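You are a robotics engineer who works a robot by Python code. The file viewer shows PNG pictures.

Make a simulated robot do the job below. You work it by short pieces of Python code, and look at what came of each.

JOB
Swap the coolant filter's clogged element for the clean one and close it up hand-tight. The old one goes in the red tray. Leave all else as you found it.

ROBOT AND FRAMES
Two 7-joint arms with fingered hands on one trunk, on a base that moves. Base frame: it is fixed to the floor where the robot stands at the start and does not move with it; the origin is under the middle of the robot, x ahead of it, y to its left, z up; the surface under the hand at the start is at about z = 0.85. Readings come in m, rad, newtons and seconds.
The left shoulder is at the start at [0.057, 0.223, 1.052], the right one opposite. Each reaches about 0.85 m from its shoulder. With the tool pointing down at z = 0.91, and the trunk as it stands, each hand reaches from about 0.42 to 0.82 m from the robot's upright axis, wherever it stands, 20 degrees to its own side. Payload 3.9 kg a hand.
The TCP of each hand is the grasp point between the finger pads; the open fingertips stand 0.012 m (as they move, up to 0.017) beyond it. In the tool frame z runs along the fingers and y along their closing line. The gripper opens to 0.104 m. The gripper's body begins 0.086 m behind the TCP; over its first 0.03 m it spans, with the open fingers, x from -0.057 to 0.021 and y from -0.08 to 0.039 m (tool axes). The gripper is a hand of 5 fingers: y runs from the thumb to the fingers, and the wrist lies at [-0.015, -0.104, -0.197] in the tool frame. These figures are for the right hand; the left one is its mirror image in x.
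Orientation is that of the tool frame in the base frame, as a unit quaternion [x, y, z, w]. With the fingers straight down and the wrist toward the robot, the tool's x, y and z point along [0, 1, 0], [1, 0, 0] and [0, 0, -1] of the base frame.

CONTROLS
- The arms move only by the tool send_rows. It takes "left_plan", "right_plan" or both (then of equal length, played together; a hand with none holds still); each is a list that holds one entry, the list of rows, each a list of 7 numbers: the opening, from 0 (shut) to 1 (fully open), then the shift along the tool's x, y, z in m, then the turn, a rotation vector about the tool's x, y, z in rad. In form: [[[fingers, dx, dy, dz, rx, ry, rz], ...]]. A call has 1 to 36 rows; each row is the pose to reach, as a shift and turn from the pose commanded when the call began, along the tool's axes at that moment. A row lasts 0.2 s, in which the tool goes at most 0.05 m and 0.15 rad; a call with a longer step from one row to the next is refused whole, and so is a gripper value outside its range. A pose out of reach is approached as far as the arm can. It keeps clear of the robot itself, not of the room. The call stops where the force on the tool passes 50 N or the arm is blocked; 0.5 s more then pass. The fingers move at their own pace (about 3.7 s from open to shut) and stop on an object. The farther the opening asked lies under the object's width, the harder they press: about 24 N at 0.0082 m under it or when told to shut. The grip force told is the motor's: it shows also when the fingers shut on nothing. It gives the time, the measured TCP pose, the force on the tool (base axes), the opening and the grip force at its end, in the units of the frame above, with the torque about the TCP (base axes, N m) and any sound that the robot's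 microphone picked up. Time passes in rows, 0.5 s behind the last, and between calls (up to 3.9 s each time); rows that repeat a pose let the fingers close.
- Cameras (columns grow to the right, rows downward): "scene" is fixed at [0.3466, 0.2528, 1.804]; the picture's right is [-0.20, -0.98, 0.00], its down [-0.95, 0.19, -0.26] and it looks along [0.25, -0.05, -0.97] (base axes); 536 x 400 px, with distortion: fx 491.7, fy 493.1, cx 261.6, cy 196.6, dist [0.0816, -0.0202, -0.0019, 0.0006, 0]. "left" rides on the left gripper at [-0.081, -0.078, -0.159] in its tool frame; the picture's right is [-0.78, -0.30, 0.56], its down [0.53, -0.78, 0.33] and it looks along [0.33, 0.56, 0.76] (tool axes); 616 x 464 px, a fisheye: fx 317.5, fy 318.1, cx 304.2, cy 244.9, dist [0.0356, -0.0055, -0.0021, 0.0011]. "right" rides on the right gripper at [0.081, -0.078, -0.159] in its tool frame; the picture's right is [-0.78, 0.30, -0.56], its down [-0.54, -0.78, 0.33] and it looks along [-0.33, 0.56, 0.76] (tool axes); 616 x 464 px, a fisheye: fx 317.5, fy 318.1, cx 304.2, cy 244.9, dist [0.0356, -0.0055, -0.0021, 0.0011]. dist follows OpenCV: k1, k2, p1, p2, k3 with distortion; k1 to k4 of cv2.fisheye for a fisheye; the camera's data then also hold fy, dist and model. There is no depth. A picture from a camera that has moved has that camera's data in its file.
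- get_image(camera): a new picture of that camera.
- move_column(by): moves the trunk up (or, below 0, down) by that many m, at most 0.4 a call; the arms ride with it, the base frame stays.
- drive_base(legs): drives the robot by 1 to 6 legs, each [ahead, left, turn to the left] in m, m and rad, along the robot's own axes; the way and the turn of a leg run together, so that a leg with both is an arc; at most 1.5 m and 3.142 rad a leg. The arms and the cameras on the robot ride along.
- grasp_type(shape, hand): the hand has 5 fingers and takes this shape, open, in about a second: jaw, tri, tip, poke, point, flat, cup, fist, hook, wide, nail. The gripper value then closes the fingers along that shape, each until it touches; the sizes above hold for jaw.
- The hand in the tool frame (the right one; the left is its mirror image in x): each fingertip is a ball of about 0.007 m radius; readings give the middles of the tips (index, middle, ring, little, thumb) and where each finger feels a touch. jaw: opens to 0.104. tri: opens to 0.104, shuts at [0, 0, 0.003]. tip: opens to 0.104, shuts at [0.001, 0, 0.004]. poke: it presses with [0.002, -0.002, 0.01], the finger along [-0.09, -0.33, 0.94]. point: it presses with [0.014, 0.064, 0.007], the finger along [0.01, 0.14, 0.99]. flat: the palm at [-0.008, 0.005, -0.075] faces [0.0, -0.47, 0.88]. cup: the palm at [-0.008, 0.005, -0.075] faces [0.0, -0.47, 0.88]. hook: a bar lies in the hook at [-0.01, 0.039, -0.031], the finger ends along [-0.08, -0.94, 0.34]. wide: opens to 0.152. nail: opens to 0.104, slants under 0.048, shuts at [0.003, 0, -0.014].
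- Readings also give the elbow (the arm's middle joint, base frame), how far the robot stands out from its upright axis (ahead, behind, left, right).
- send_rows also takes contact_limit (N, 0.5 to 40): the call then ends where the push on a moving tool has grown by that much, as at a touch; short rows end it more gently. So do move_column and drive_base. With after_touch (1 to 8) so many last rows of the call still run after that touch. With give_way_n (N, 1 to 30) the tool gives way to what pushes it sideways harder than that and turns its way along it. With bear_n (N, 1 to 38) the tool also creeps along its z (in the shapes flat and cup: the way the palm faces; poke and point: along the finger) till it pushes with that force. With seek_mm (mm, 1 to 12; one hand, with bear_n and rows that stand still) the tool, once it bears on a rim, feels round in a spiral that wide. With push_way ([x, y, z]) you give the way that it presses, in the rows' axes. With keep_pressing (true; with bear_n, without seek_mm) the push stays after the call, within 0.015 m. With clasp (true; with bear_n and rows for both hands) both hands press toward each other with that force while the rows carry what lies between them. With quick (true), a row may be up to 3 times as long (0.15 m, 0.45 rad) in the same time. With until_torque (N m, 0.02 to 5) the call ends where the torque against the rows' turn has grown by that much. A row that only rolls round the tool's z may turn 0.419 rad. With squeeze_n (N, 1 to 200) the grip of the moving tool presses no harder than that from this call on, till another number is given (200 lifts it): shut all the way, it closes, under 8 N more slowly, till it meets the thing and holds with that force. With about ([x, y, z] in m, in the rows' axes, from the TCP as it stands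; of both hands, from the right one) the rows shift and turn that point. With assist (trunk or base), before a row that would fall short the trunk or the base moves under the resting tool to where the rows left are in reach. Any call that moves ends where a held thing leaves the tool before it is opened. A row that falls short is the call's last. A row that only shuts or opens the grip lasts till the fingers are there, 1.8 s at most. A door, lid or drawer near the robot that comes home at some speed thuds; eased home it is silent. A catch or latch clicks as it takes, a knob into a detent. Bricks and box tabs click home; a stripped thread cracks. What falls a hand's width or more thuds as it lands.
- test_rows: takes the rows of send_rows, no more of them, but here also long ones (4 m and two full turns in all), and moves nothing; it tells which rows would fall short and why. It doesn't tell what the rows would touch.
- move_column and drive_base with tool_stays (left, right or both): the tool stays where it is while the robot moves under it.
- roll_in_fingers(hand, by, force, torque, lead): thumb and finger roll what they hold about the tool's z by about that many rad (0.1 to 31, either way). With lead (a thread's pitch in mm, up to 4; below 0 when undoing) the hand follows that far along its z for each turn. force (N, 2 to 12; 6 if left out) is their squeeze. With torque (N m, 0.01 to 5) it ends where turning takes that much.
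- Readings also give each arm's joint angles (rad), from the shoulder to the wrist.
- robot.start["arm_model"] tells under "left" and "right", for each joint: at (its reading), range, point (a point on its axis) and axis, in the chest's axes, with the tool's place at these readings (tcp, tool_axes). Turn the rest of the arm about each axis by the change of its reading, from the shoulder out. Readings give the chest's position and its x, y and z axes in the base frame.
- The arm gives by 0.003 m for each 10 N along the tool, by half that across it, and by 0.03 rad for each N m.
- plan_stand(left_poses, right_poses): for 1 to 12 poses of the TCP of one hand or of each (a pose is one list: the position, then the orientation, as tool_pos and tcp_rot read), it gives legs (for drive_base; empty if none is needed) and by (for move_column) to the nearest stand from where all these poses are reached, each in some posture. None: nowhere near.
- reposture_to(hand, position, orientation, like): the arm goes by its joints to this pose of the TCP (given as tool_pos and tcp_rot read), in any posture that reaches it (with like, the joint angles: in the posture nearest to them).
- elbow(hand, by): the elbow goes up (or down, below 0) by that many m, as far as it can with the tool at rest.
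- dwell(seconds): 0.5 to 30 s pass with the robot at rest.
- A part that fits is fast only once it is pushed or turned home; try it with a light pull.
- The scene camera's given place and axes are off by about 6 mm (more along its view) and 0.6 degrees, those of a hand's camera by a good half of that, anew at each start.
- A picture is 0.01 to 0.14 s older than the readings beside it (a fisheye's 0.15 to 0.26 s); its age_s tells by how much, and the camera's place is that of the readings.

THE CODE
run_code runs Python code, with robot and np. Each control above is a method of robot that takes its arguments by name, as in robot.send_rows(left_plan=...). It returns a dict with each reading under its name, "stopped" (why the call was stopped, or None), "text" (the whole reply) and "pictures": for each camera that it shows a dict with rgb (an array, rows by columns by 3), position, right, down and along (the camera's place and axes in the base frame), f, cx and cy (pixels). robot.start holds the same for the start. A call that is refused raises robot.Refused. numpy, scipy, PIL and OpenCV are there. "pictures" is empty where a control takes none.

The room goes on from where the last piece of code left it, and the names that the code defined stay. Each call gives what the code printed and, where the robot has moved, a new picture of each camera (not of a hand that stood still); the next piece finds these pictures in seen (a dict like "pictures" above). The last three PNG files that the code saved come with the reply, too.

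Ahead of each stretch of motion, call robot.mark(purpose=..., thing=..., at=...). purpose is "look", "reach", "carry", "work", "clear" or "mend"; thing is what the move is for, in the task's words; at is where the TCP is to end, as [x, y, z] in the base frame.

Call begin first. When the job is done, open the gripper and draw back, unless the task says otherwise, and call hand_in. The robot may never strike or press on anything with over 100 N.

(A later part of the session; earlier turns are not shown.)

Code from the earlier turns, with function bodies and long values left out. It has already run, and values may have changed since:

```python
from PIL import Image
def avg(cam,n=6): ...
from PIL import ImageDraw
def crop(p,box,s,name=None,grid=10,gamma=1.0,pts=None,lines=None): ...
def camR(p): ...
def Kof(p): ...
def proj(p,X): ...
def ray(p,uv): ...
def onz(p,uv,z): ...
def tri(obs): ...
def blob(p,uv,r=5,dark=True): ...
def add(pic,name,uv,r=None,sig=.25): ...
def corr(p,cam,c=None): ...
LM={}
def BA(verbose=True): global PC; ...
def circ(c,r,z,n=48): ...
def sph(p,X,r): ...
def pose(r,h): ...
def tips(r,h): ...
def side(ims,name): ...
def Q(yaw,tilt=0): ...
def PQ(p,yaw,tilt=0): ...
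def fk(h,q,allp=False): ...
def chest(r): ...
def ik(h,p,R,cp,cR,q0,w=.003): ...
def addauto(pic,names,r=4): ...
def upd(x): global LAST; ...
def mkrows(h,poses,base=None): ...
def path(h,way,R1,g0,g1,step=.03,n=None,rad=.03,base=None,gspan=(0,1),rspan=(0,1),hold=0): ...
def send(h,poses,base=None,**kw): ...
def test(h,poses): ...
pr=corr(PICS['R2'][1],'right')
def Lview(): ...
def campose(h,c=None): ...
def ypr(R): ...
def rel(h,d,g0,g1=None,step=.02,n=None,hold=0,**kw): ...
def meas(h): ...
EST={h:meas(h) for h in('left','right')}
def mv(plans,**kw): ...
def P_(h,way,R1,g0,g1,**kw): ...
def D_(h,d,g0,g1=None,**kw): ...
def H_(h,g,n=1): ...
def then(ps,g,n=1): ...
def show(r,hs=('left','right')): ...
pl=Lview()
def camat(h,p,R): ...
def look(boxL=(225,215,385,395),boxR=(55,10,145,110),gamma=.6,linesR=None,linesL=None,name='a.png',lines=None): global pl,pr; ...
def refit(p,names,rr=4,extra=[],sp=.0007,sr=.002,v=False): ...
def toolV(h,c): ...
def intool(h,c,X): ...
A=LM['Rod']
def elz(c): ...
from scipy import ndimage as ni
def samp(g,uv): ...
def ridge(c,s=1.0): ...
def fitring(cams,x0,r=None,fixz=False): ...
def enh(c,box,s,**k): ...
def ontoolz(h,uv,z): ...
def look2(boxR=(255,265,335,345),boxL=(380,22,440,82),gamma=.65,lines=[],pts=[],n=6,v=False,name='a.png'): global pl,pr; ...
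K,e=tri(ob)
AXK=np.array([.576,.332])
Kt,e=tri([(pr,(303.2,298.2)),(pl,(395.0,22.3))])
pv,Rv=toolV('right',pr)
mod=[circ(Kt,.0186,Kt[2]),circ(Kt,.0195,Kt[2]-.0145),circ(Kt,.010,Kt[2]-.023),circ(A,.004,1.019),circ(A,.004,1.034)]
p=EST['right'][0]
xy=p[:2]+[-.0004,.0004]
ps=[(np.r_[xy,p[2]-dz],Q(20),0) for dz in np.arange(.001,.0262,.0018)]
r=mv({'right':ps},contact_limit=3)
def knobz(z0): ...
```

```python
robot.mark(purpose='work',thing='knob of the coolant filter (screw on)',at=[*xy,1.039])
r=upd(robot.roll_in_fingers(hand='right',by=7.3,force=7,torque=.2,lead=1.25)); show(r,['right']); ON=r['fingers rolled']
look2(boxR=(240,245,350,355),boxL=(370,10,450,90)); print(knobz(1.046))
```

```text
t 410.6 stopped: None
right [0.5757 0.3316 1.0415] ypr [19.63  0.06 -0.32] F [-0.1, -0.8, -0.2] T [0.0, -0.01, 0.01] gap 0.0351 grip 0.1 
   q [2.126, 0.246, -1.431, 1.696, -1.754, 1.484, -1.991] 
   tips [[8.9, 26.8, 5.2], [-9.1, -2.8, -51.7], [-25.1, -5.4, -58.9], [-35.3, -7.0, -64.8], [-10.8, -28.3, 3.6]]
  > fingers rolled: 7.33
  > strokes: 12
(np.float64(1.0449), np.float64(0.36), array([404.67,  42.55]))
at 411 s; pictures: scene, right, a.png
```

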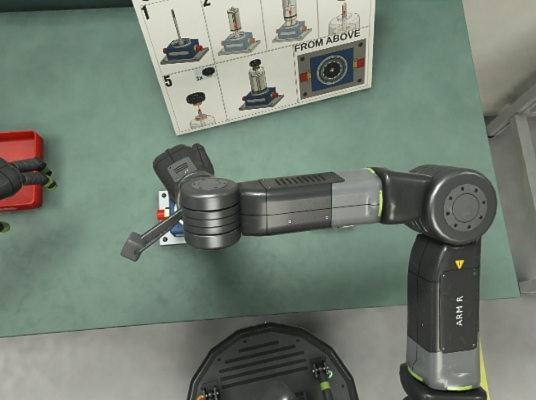

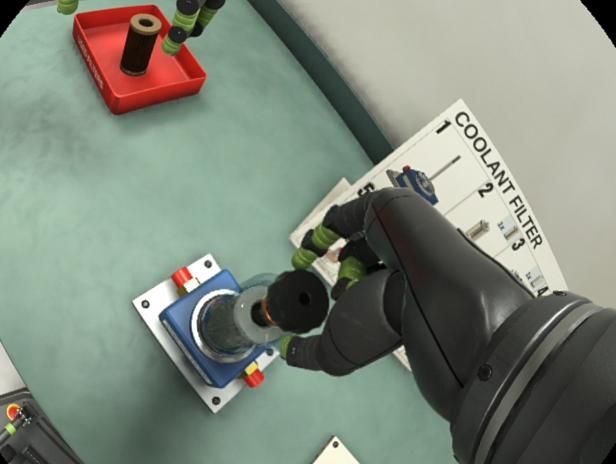

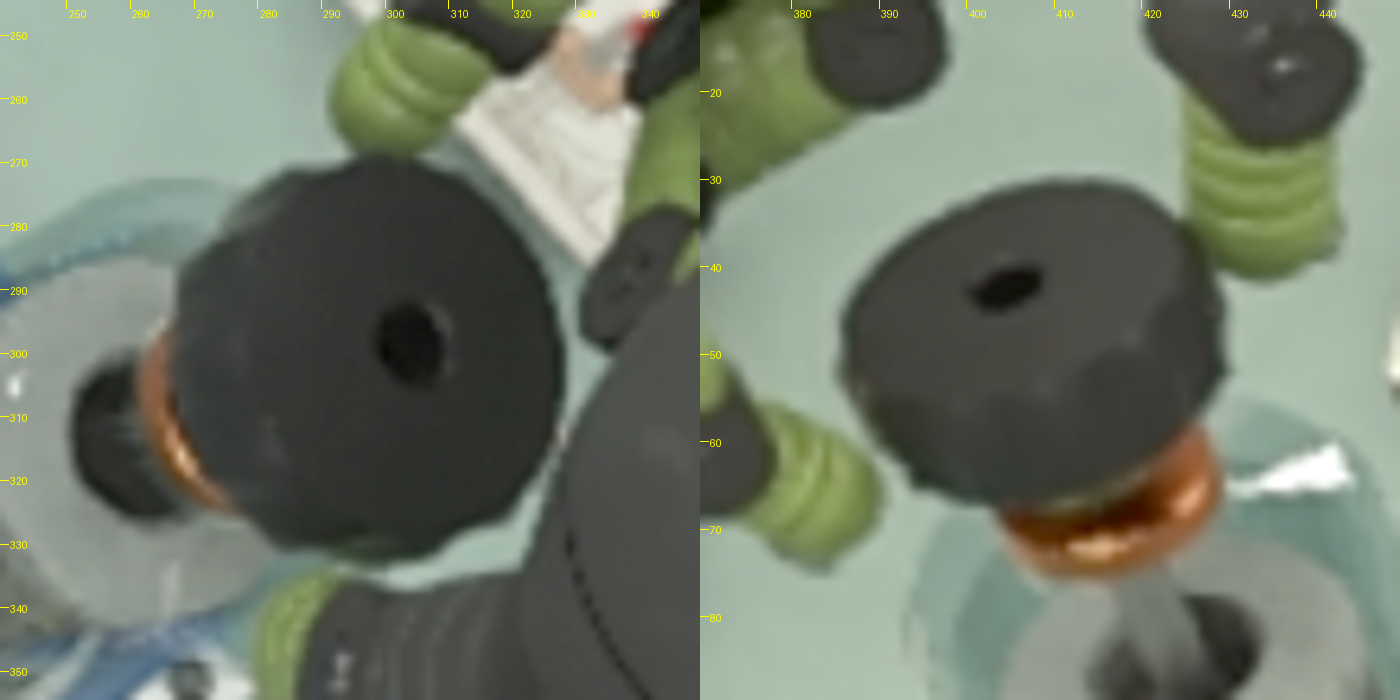

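```python
r=upd(robot.roll_in_fingers(hand='right',by=26,force=7,torque=.2,lead=1.25)); show(r,['right']); ON+=r['fingers rolled']; print(ON)
look2(boxR=(240,245,350,355),boxL=(370,10,450,90)); print(knobz(1.043))
```

```text
t 466.7 stopped: the twist at the wrist rose to the torque asked for
right [0.5773 0.3313 1.0377] ypr [-6.24  0.32 -0.02] F [0.4, 0.0, 0.3] T [0.0, -0.03, -0.02] gap 0.0495 grip 0.0 
   q [2.185, 0.124, -1.501, 1.618, -1.759, 1.693, -1.564] 
   tips [[0.0, 31.9, 4.3], [-8.4, -4.3, -47.4], [-25.8, -7.1, -55.5], [-36.9, -8.0, -61.8], [0.7, -32.4, 2.5]]
  > right_mean force: [0.17, -0.06, 0.22]
  > fingers rolled: 13.526
  > strokes: 22
20.856
(np.float64(1.0419), np.float64(0.46), array([405.75,  45.13]))
at 467 s; pictures: scene, right, a.png
```

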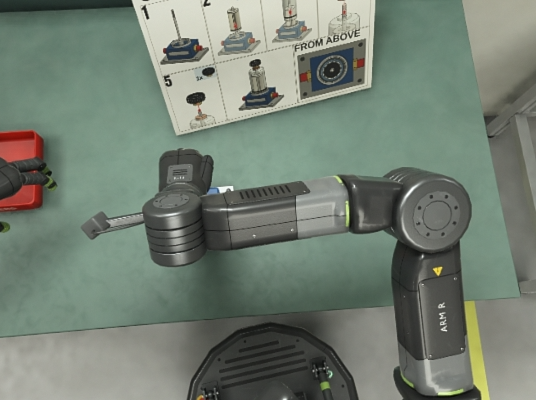

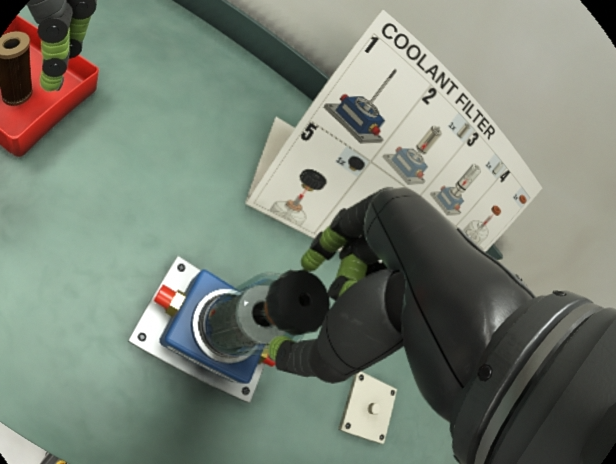

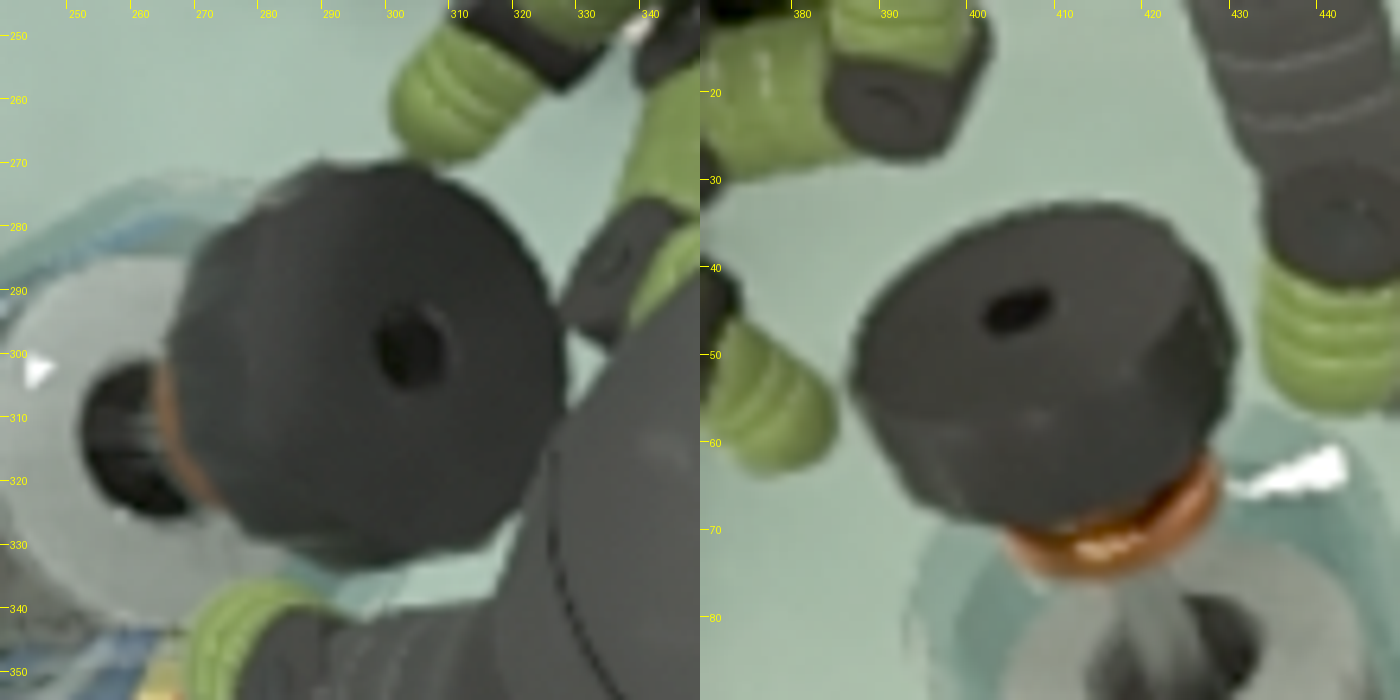

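```python
def unwrap(c,X,z,n=720):
    t=np.linspace(0,2*np.pi,n,endpoint=False); rs=np.linspace(.014,.026,60)
    pts=np.array([[X[0]+q*np.cos(t),X[1]+q*np.sin(t),np.full(n,z)] for q in rs]).transpose(0,2,1).reshape(-1,3)
    uv=proj(c,pts); return np.stack([ni.map_coordinates(c['rgb'][...,k].astype(float),[uv[:,1],uv[:,0]],order=3) for k in range(3)],1).reshape(60,n,3)
def strip(cs,name):
    ims=[]
    for c,X,z in cs:
        a=255*(np.clip(unwrap(c,X,z),0,255)/255)**.6; im=Image.fromarray(a.astype(np.uint8)).resize((1440,130)); d=ImageDraw.Draw(im)
        for k in range(0,360,30): d.line([(k*4,0),(k*4,130)],fill=(255,255,0)); d.text((k*4+2,0),str(k),fill=(255,255,0))
        ims.append(np.array(im))
    Image.fromarray(np.vstack(ims)).save(name)
look2(n=10,name='b.png'); SN=(pr,pl); z=1.0405
strip([(PC['L3'],K,K[2]-.002),(PC['S0'],A,z),(PC['R1'],A,z),(PC['R2'],A,z),(PC['R3'],A,z),(pr,A,z)],'a.png')
```

```text
at 467 s; pictures: b.png, a.png
```

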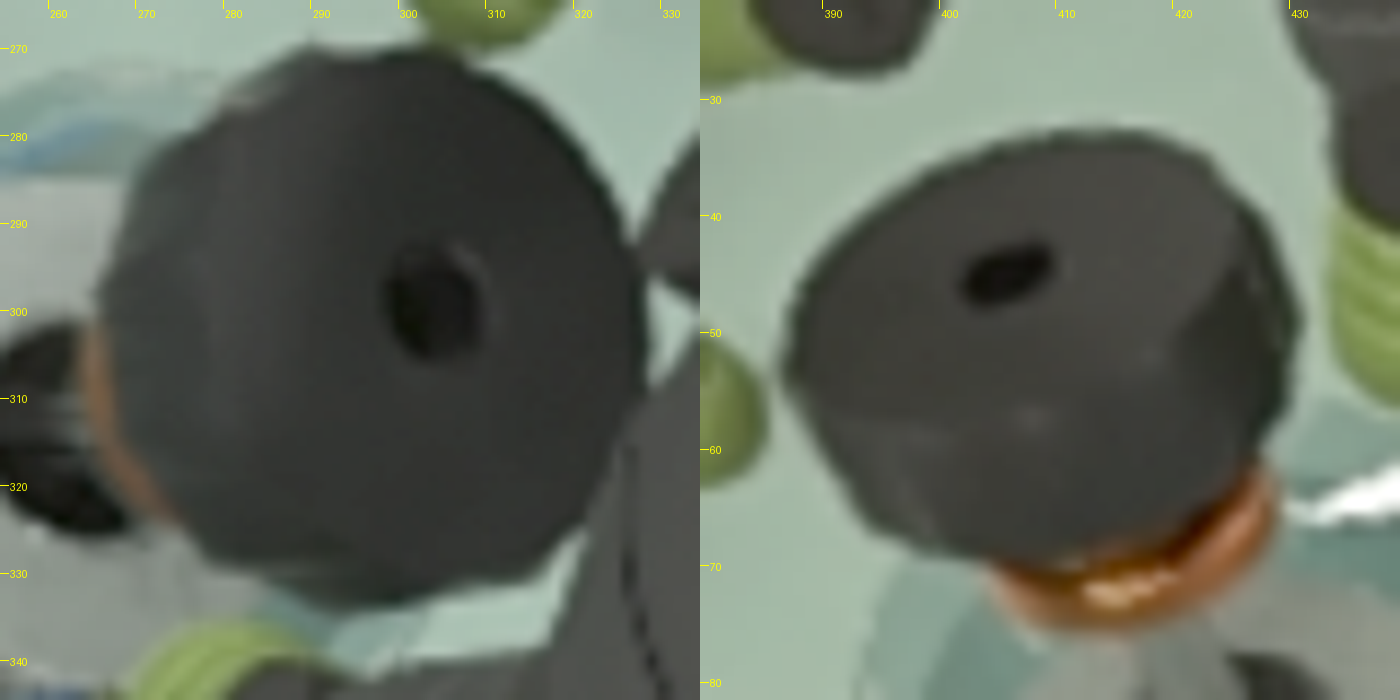

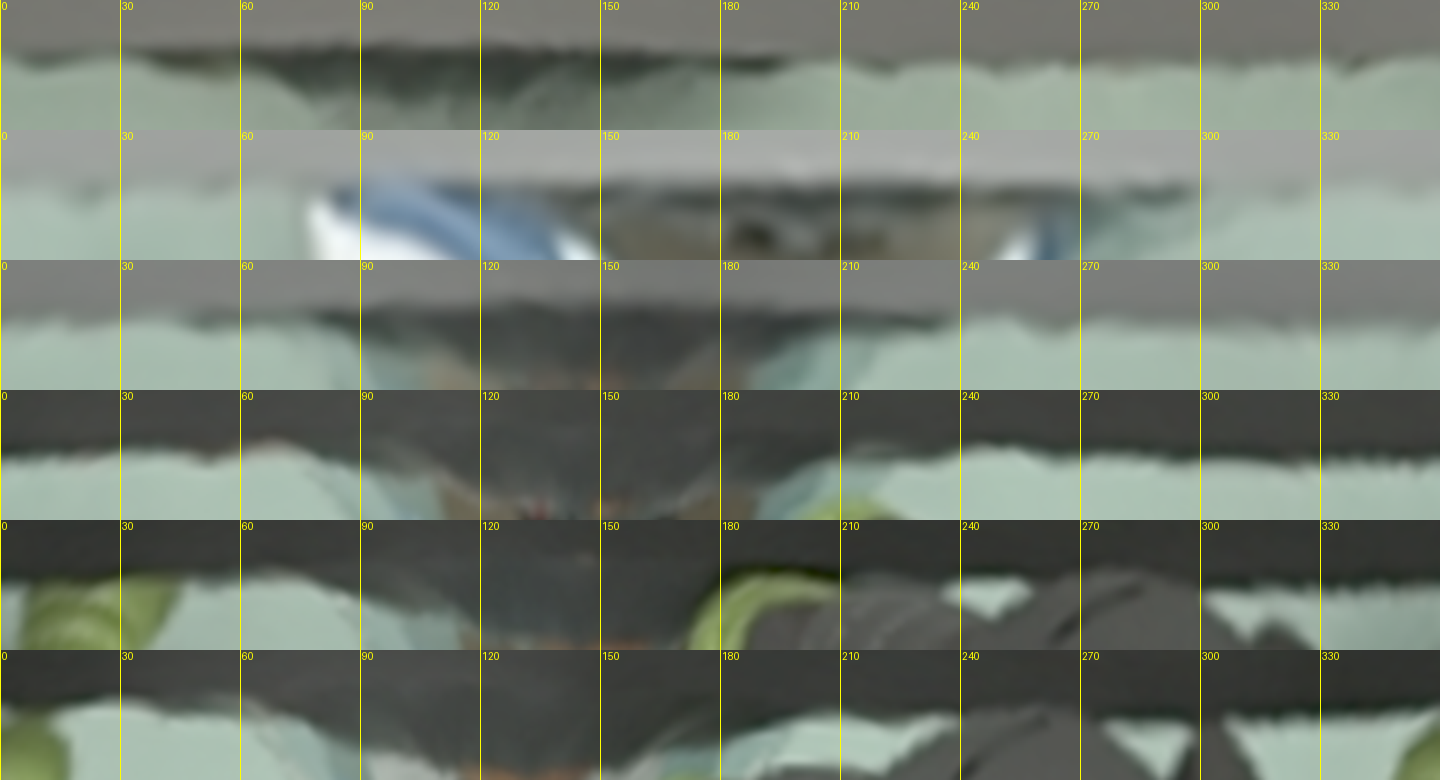

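```python
robot.mark(purpose='work',thing='knob of the coolant filter (hand-tight)',at=[.577,.332,1.038])
r=upd(robot.send_rows(right_plan=[[[0,0,0,0,0,0,0]]*3],squeeze_n=24)); show(r,['right'])
r=upd(robot.send_rows(right_plan=[[[0,0,0,0,0,0,.025*(i+1)] for i in range(32)]],until_torque=.5)); show(r,['right'])
look2(boxR=(240,245,350,355),boxL=(370,10,450,90),n=10); print(knobz(1.042))
```

```text
t 468.6 stopped: None
right [0.5779 0.3306 1.0371] ypr [-6.49  0.4  -0.1 ] F [-1.2, -2.9, -0.3] T [-0.05, 0.02, -0.15] gap 0.0335 grip 23.6 
   q [2.187, 0.122, -1.501, 1.616, -1.758, 1.696, -1.562] 
   tips [[3.0, 23.0, 3.8], [-9.9, -4.2, -56.5], [-24.6, -5.5, -64.0], [-37.2, -7.0, -69.6], [0.8, -26.2, 3.2]]
  > right_mean force: [-0.06, -0.87, 0.15]
  > right_touch: [[0.0029, 0.019, 0.0043], -, -, -, [0.0004, -0.0211, 0.0029]]
  > right joints allow a turn about the tool's z of: [1.047, -1.222]
t 473.3 stopped: stopped in row 13 (right hand): the torque grew by the amount asked; the commanded pose is now the measured one
right [0.5761 0.33   1.0383] ypr [-22.43   0.13  -0.19] F [-0.4, -3.3, 0.8] T [0.0, -0.03, 0.44] gap 0.0328 grip 24.3 
   q [2.295, 0.033, -1.63, 1.524, -1.63, 1.747, -1.326] 
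   tips [[6.0, 22.9, 3.6], [-9.3, -1.7, -59.2], [-24.6, -5.4, -65.8], [-36.5, -5.7, -70.4], [-2.1, -25.4, 3.1]]
  > right_touch: [[0.0056, 0.0202, 0.0047], -, -, -, [-0.0005, -0.0215, 0.0027]]
  > right joints allow a turn about the tool's z of: [0.873, -1.571]
(np.float64(1.0415), np.float64(0.12), array([406.38,  45.29]))
at 473 s; pictures: scene, right, a.png
```

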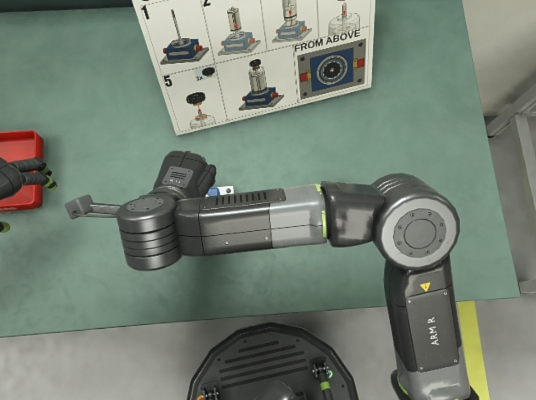

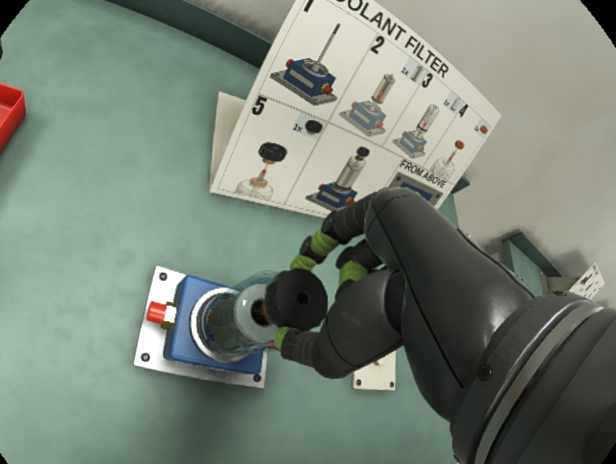

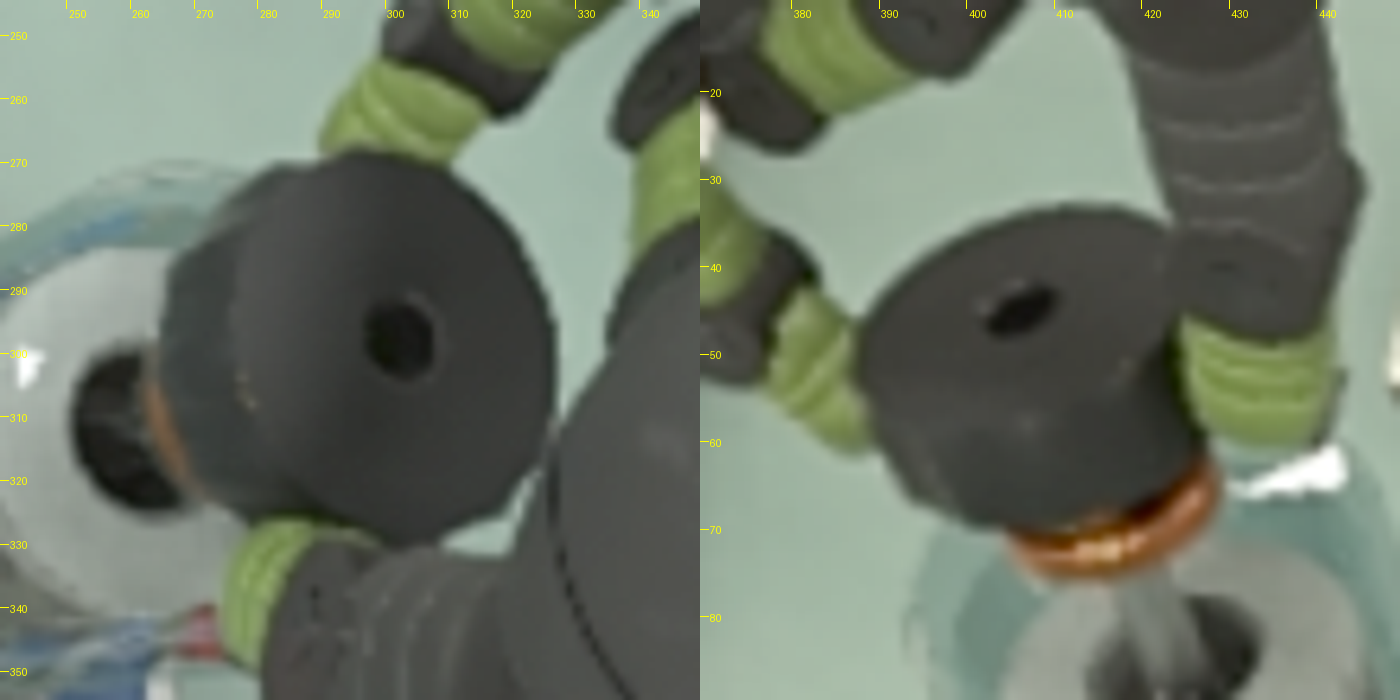

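```python
T1=pr
r=upd(robot.send_rows(right_plan=[[[0,0,0,0,0,0,.015*(i+1)] for i in range(16)]],until_torque=.25)); show(r,['right'])
look2(boxR=(240,245,350,355),boxL=(370,10,450,90),n=10); print(knobz(1.042))
strip([(PC['R2'],A,1.029),(SN[0],A,1.029),(T1,A,1.029),(pr,A,1.029)],'b.png')
```

```text
t 477.5 stopped: None
right [0.5761 0.3305 1.0382] ypr [-35.74   0.05  -0.1 ] F [-2.9, -1.8, 0.1] T [0.04, -0.05, 0.64] gap 0.0332 grip 23.8 
   q [2.33, -0.044, -1.688, 1.419, -1.545, 1.824, -1.157] 
   tips [[6.0, 22.9, 3.6], [-9.3, -1.7, -59.2], [-24.6, -5.4, -65.8], [-36.5, -5.7, -70.4], [-4.7, -25.6, 1.7]]
  > right_touch: [[0.0048, 0.0184, 0.0039], -, -, -, [-0.0018, -0.021, 0.0019]]
  > right joints allow a turn about the tool's z of: [0.524, -1.745]
(np.float64(1.0414), np.float64(0.23), array([405.9 ,  45.64]))
at 477 s; pictures: scene, right, a.png, b.png
```

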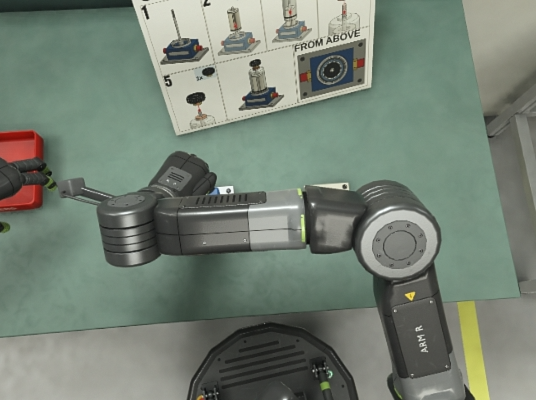

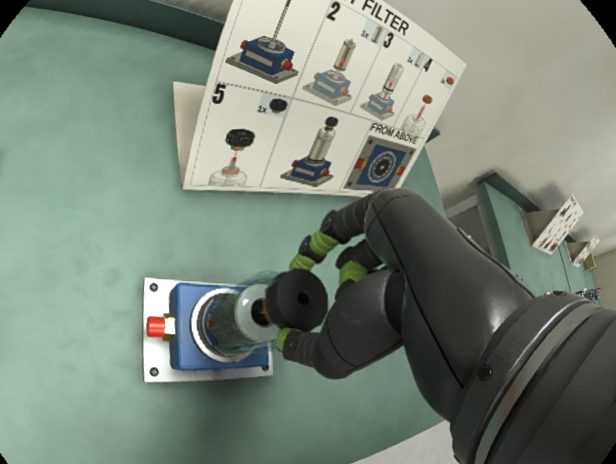

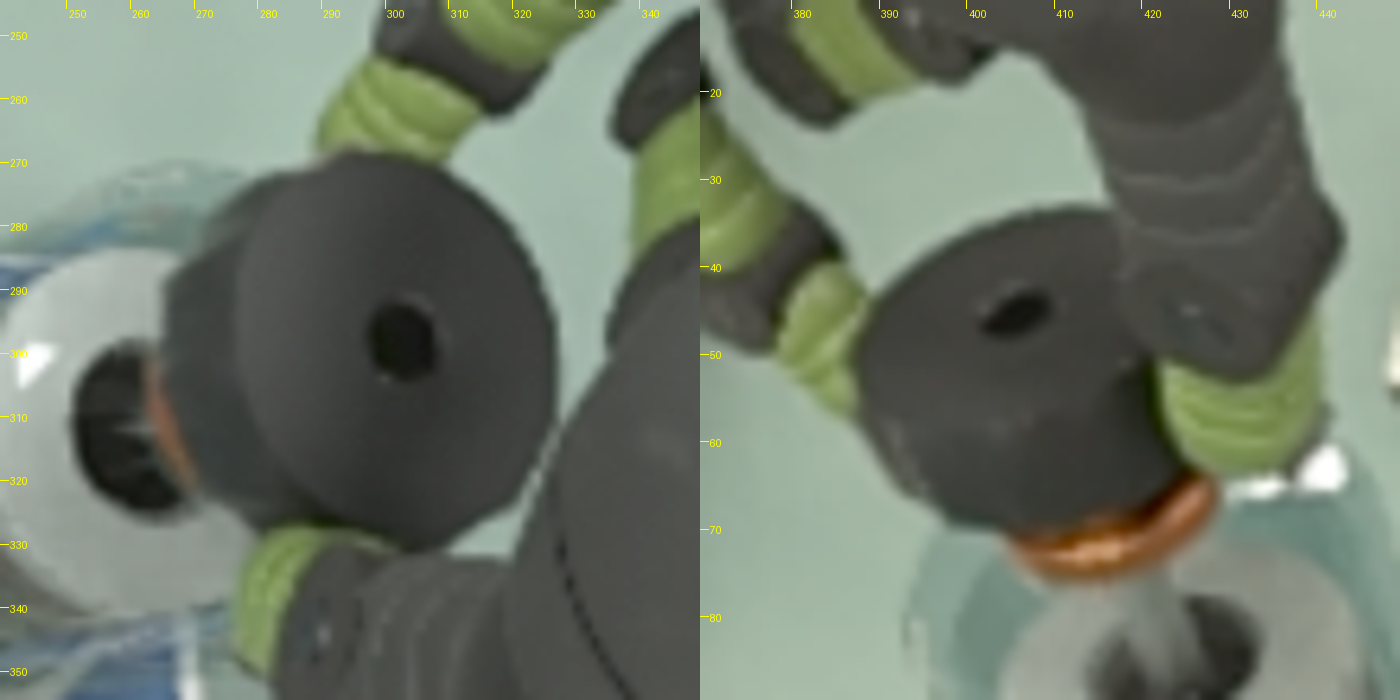

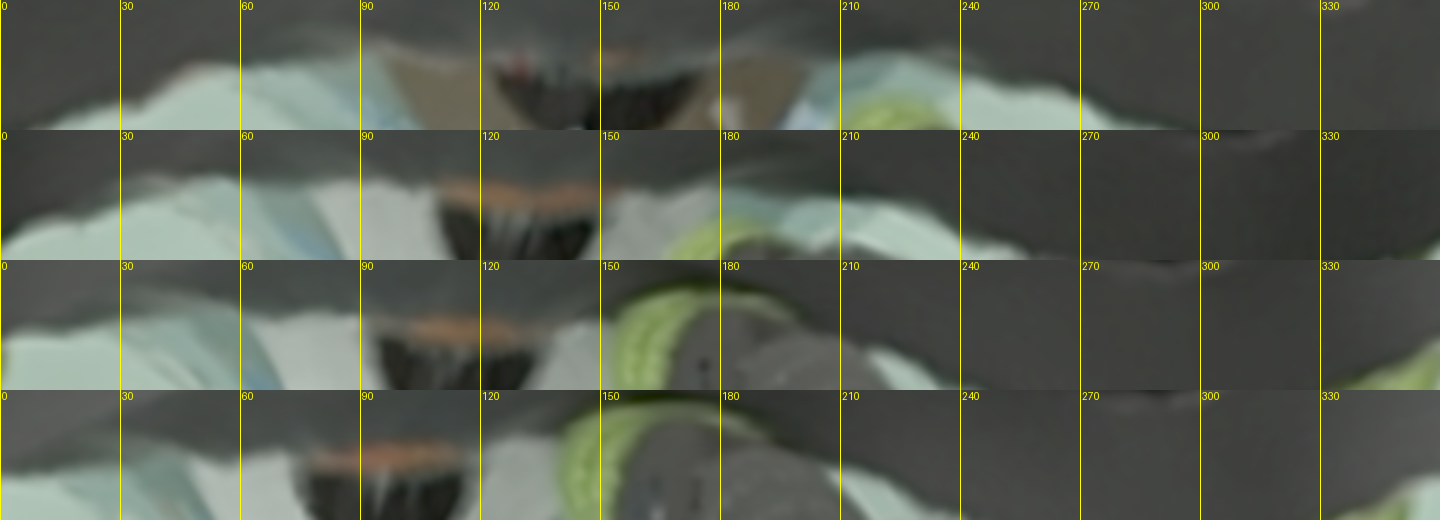

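```python
EST['right']=meas('right'); p=EST['right'][0]; END=np.array([.46,.10,1.14])
robot.mark(purpose='clear',thing='knob of the coolant filter',at=list(END))
a=H_('right',.58)+P_('right',[[p[0],p[1],1.11],END],Q(5),.58,.9,step=.04,rad=.035,rspan=(.15,1),hold=1)
print(len(a),test('right',a).split('\n')[0])
r=mv({'right':a},squeeze_n=200)
pr=corr(avg('right'),'right'); pl=corr(avg('left'),'left'); S2=dict(PC['S0'],rgb=avg('scene')['rgb'])
u=proj(pr,np.r_[A[:2],.96])[0].astype(int)
side([crop(pr,(u[0]-60,u[1]-75,u[0]+60,u[1]+85),5.5,gamma=.8),crop(pl,(380,20,510,220),4.5,gamma=.8)],'a.png')
side([crop(PC['S0'],(0,0,420,340),1.7,grid=0),crop(S2,(0,0,420,340),1.7,grid=0)],'b.png')
pl=refit(pl,['F1','F3','F4','T1','T3','T4'],4); print(knobz(1.042)); crop(pl,(0,0,616,464),2,'c.png',grid=0)
```

```text
15 every row is in reach
t 481.7 stopped: None
right [0.4565 0.1022 1.1381] ypr [3.97 0.23 0.25] F [0.4, 0.3, -0.6] T [0.04, -0.01, 0.01] gap 0.0942 grip 0.0 
   q [2.553, 0.89, -1.421, 2.1, -1.312, 1.724, -1.944] 
   tips [[0.7, 53.1, 4.0], [-9.3, -4.4, -46.4], [-25.4, -6.7, -56.1], [-35.5, -8.4, -61.7], [-1.2, -54.2, 3.3]]
  > right joints allow a turn about the tool's z of: [1.571, -1.047]
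   EST right [0.4586 0.1007 1.1394] [4.67 0.08 0.08]
(np.float64(1.0417), np.float64(0.4), array([405.79,  45.71]))
at 482 s; pictures: scene, right, a.png, b.png, c.png
```

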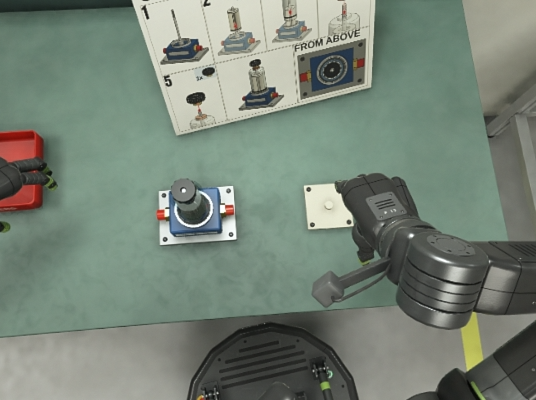

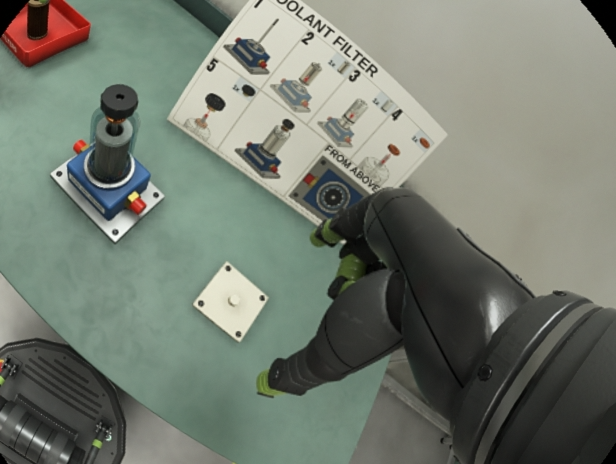

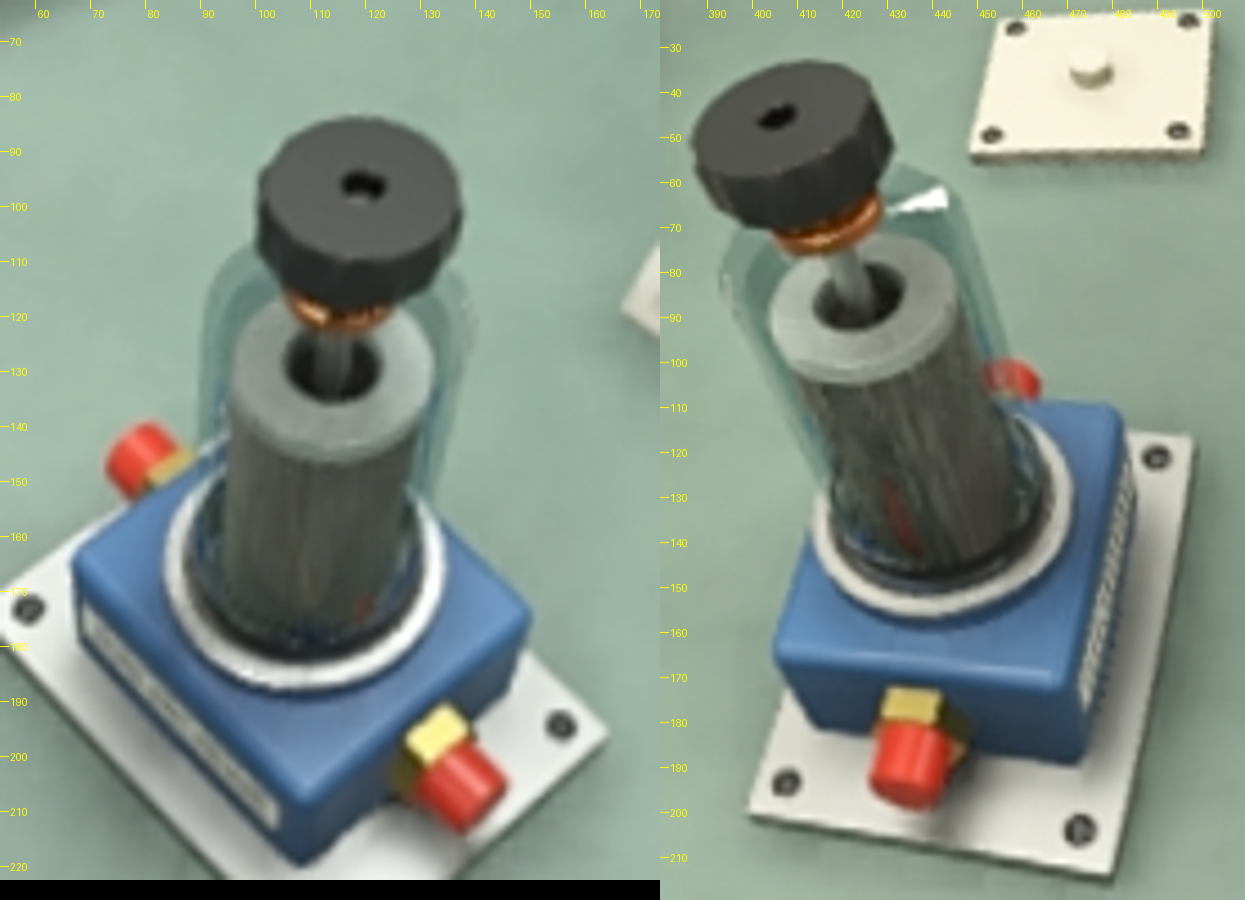

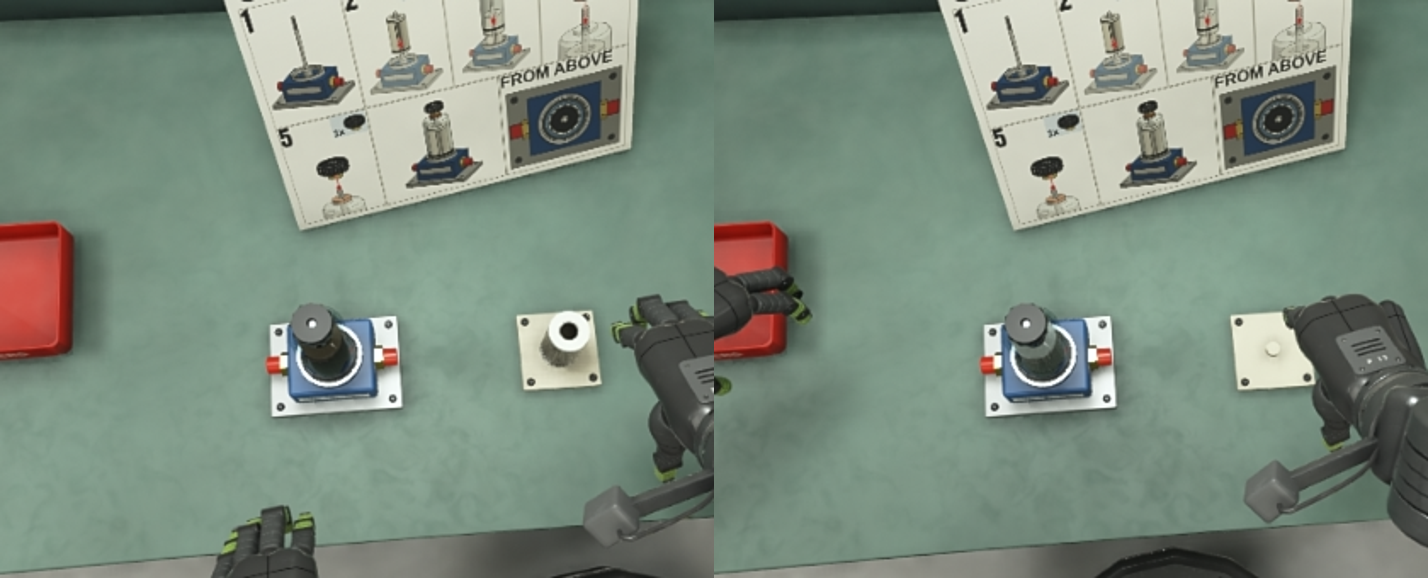

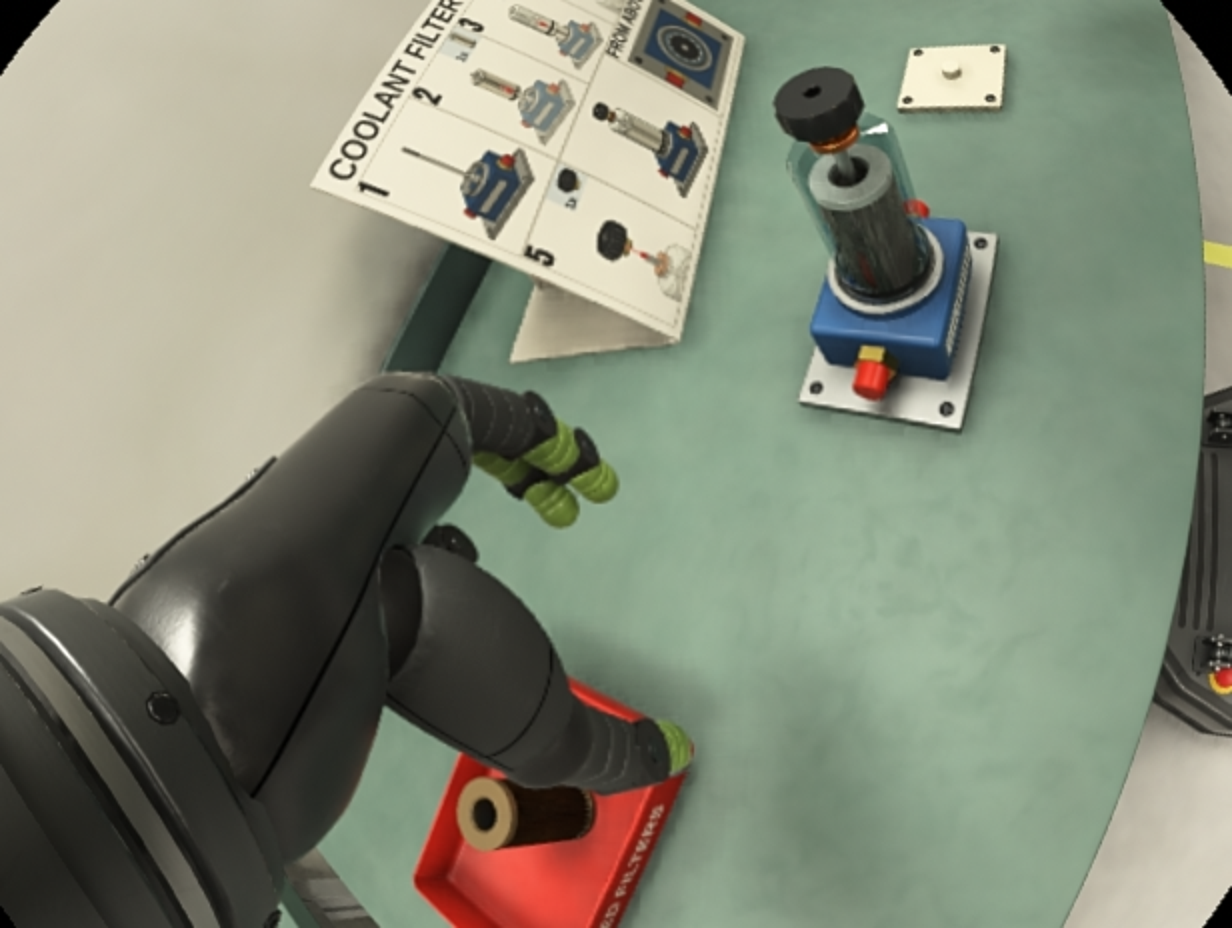

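Request:
hand_in()

```text
Handed in.
```

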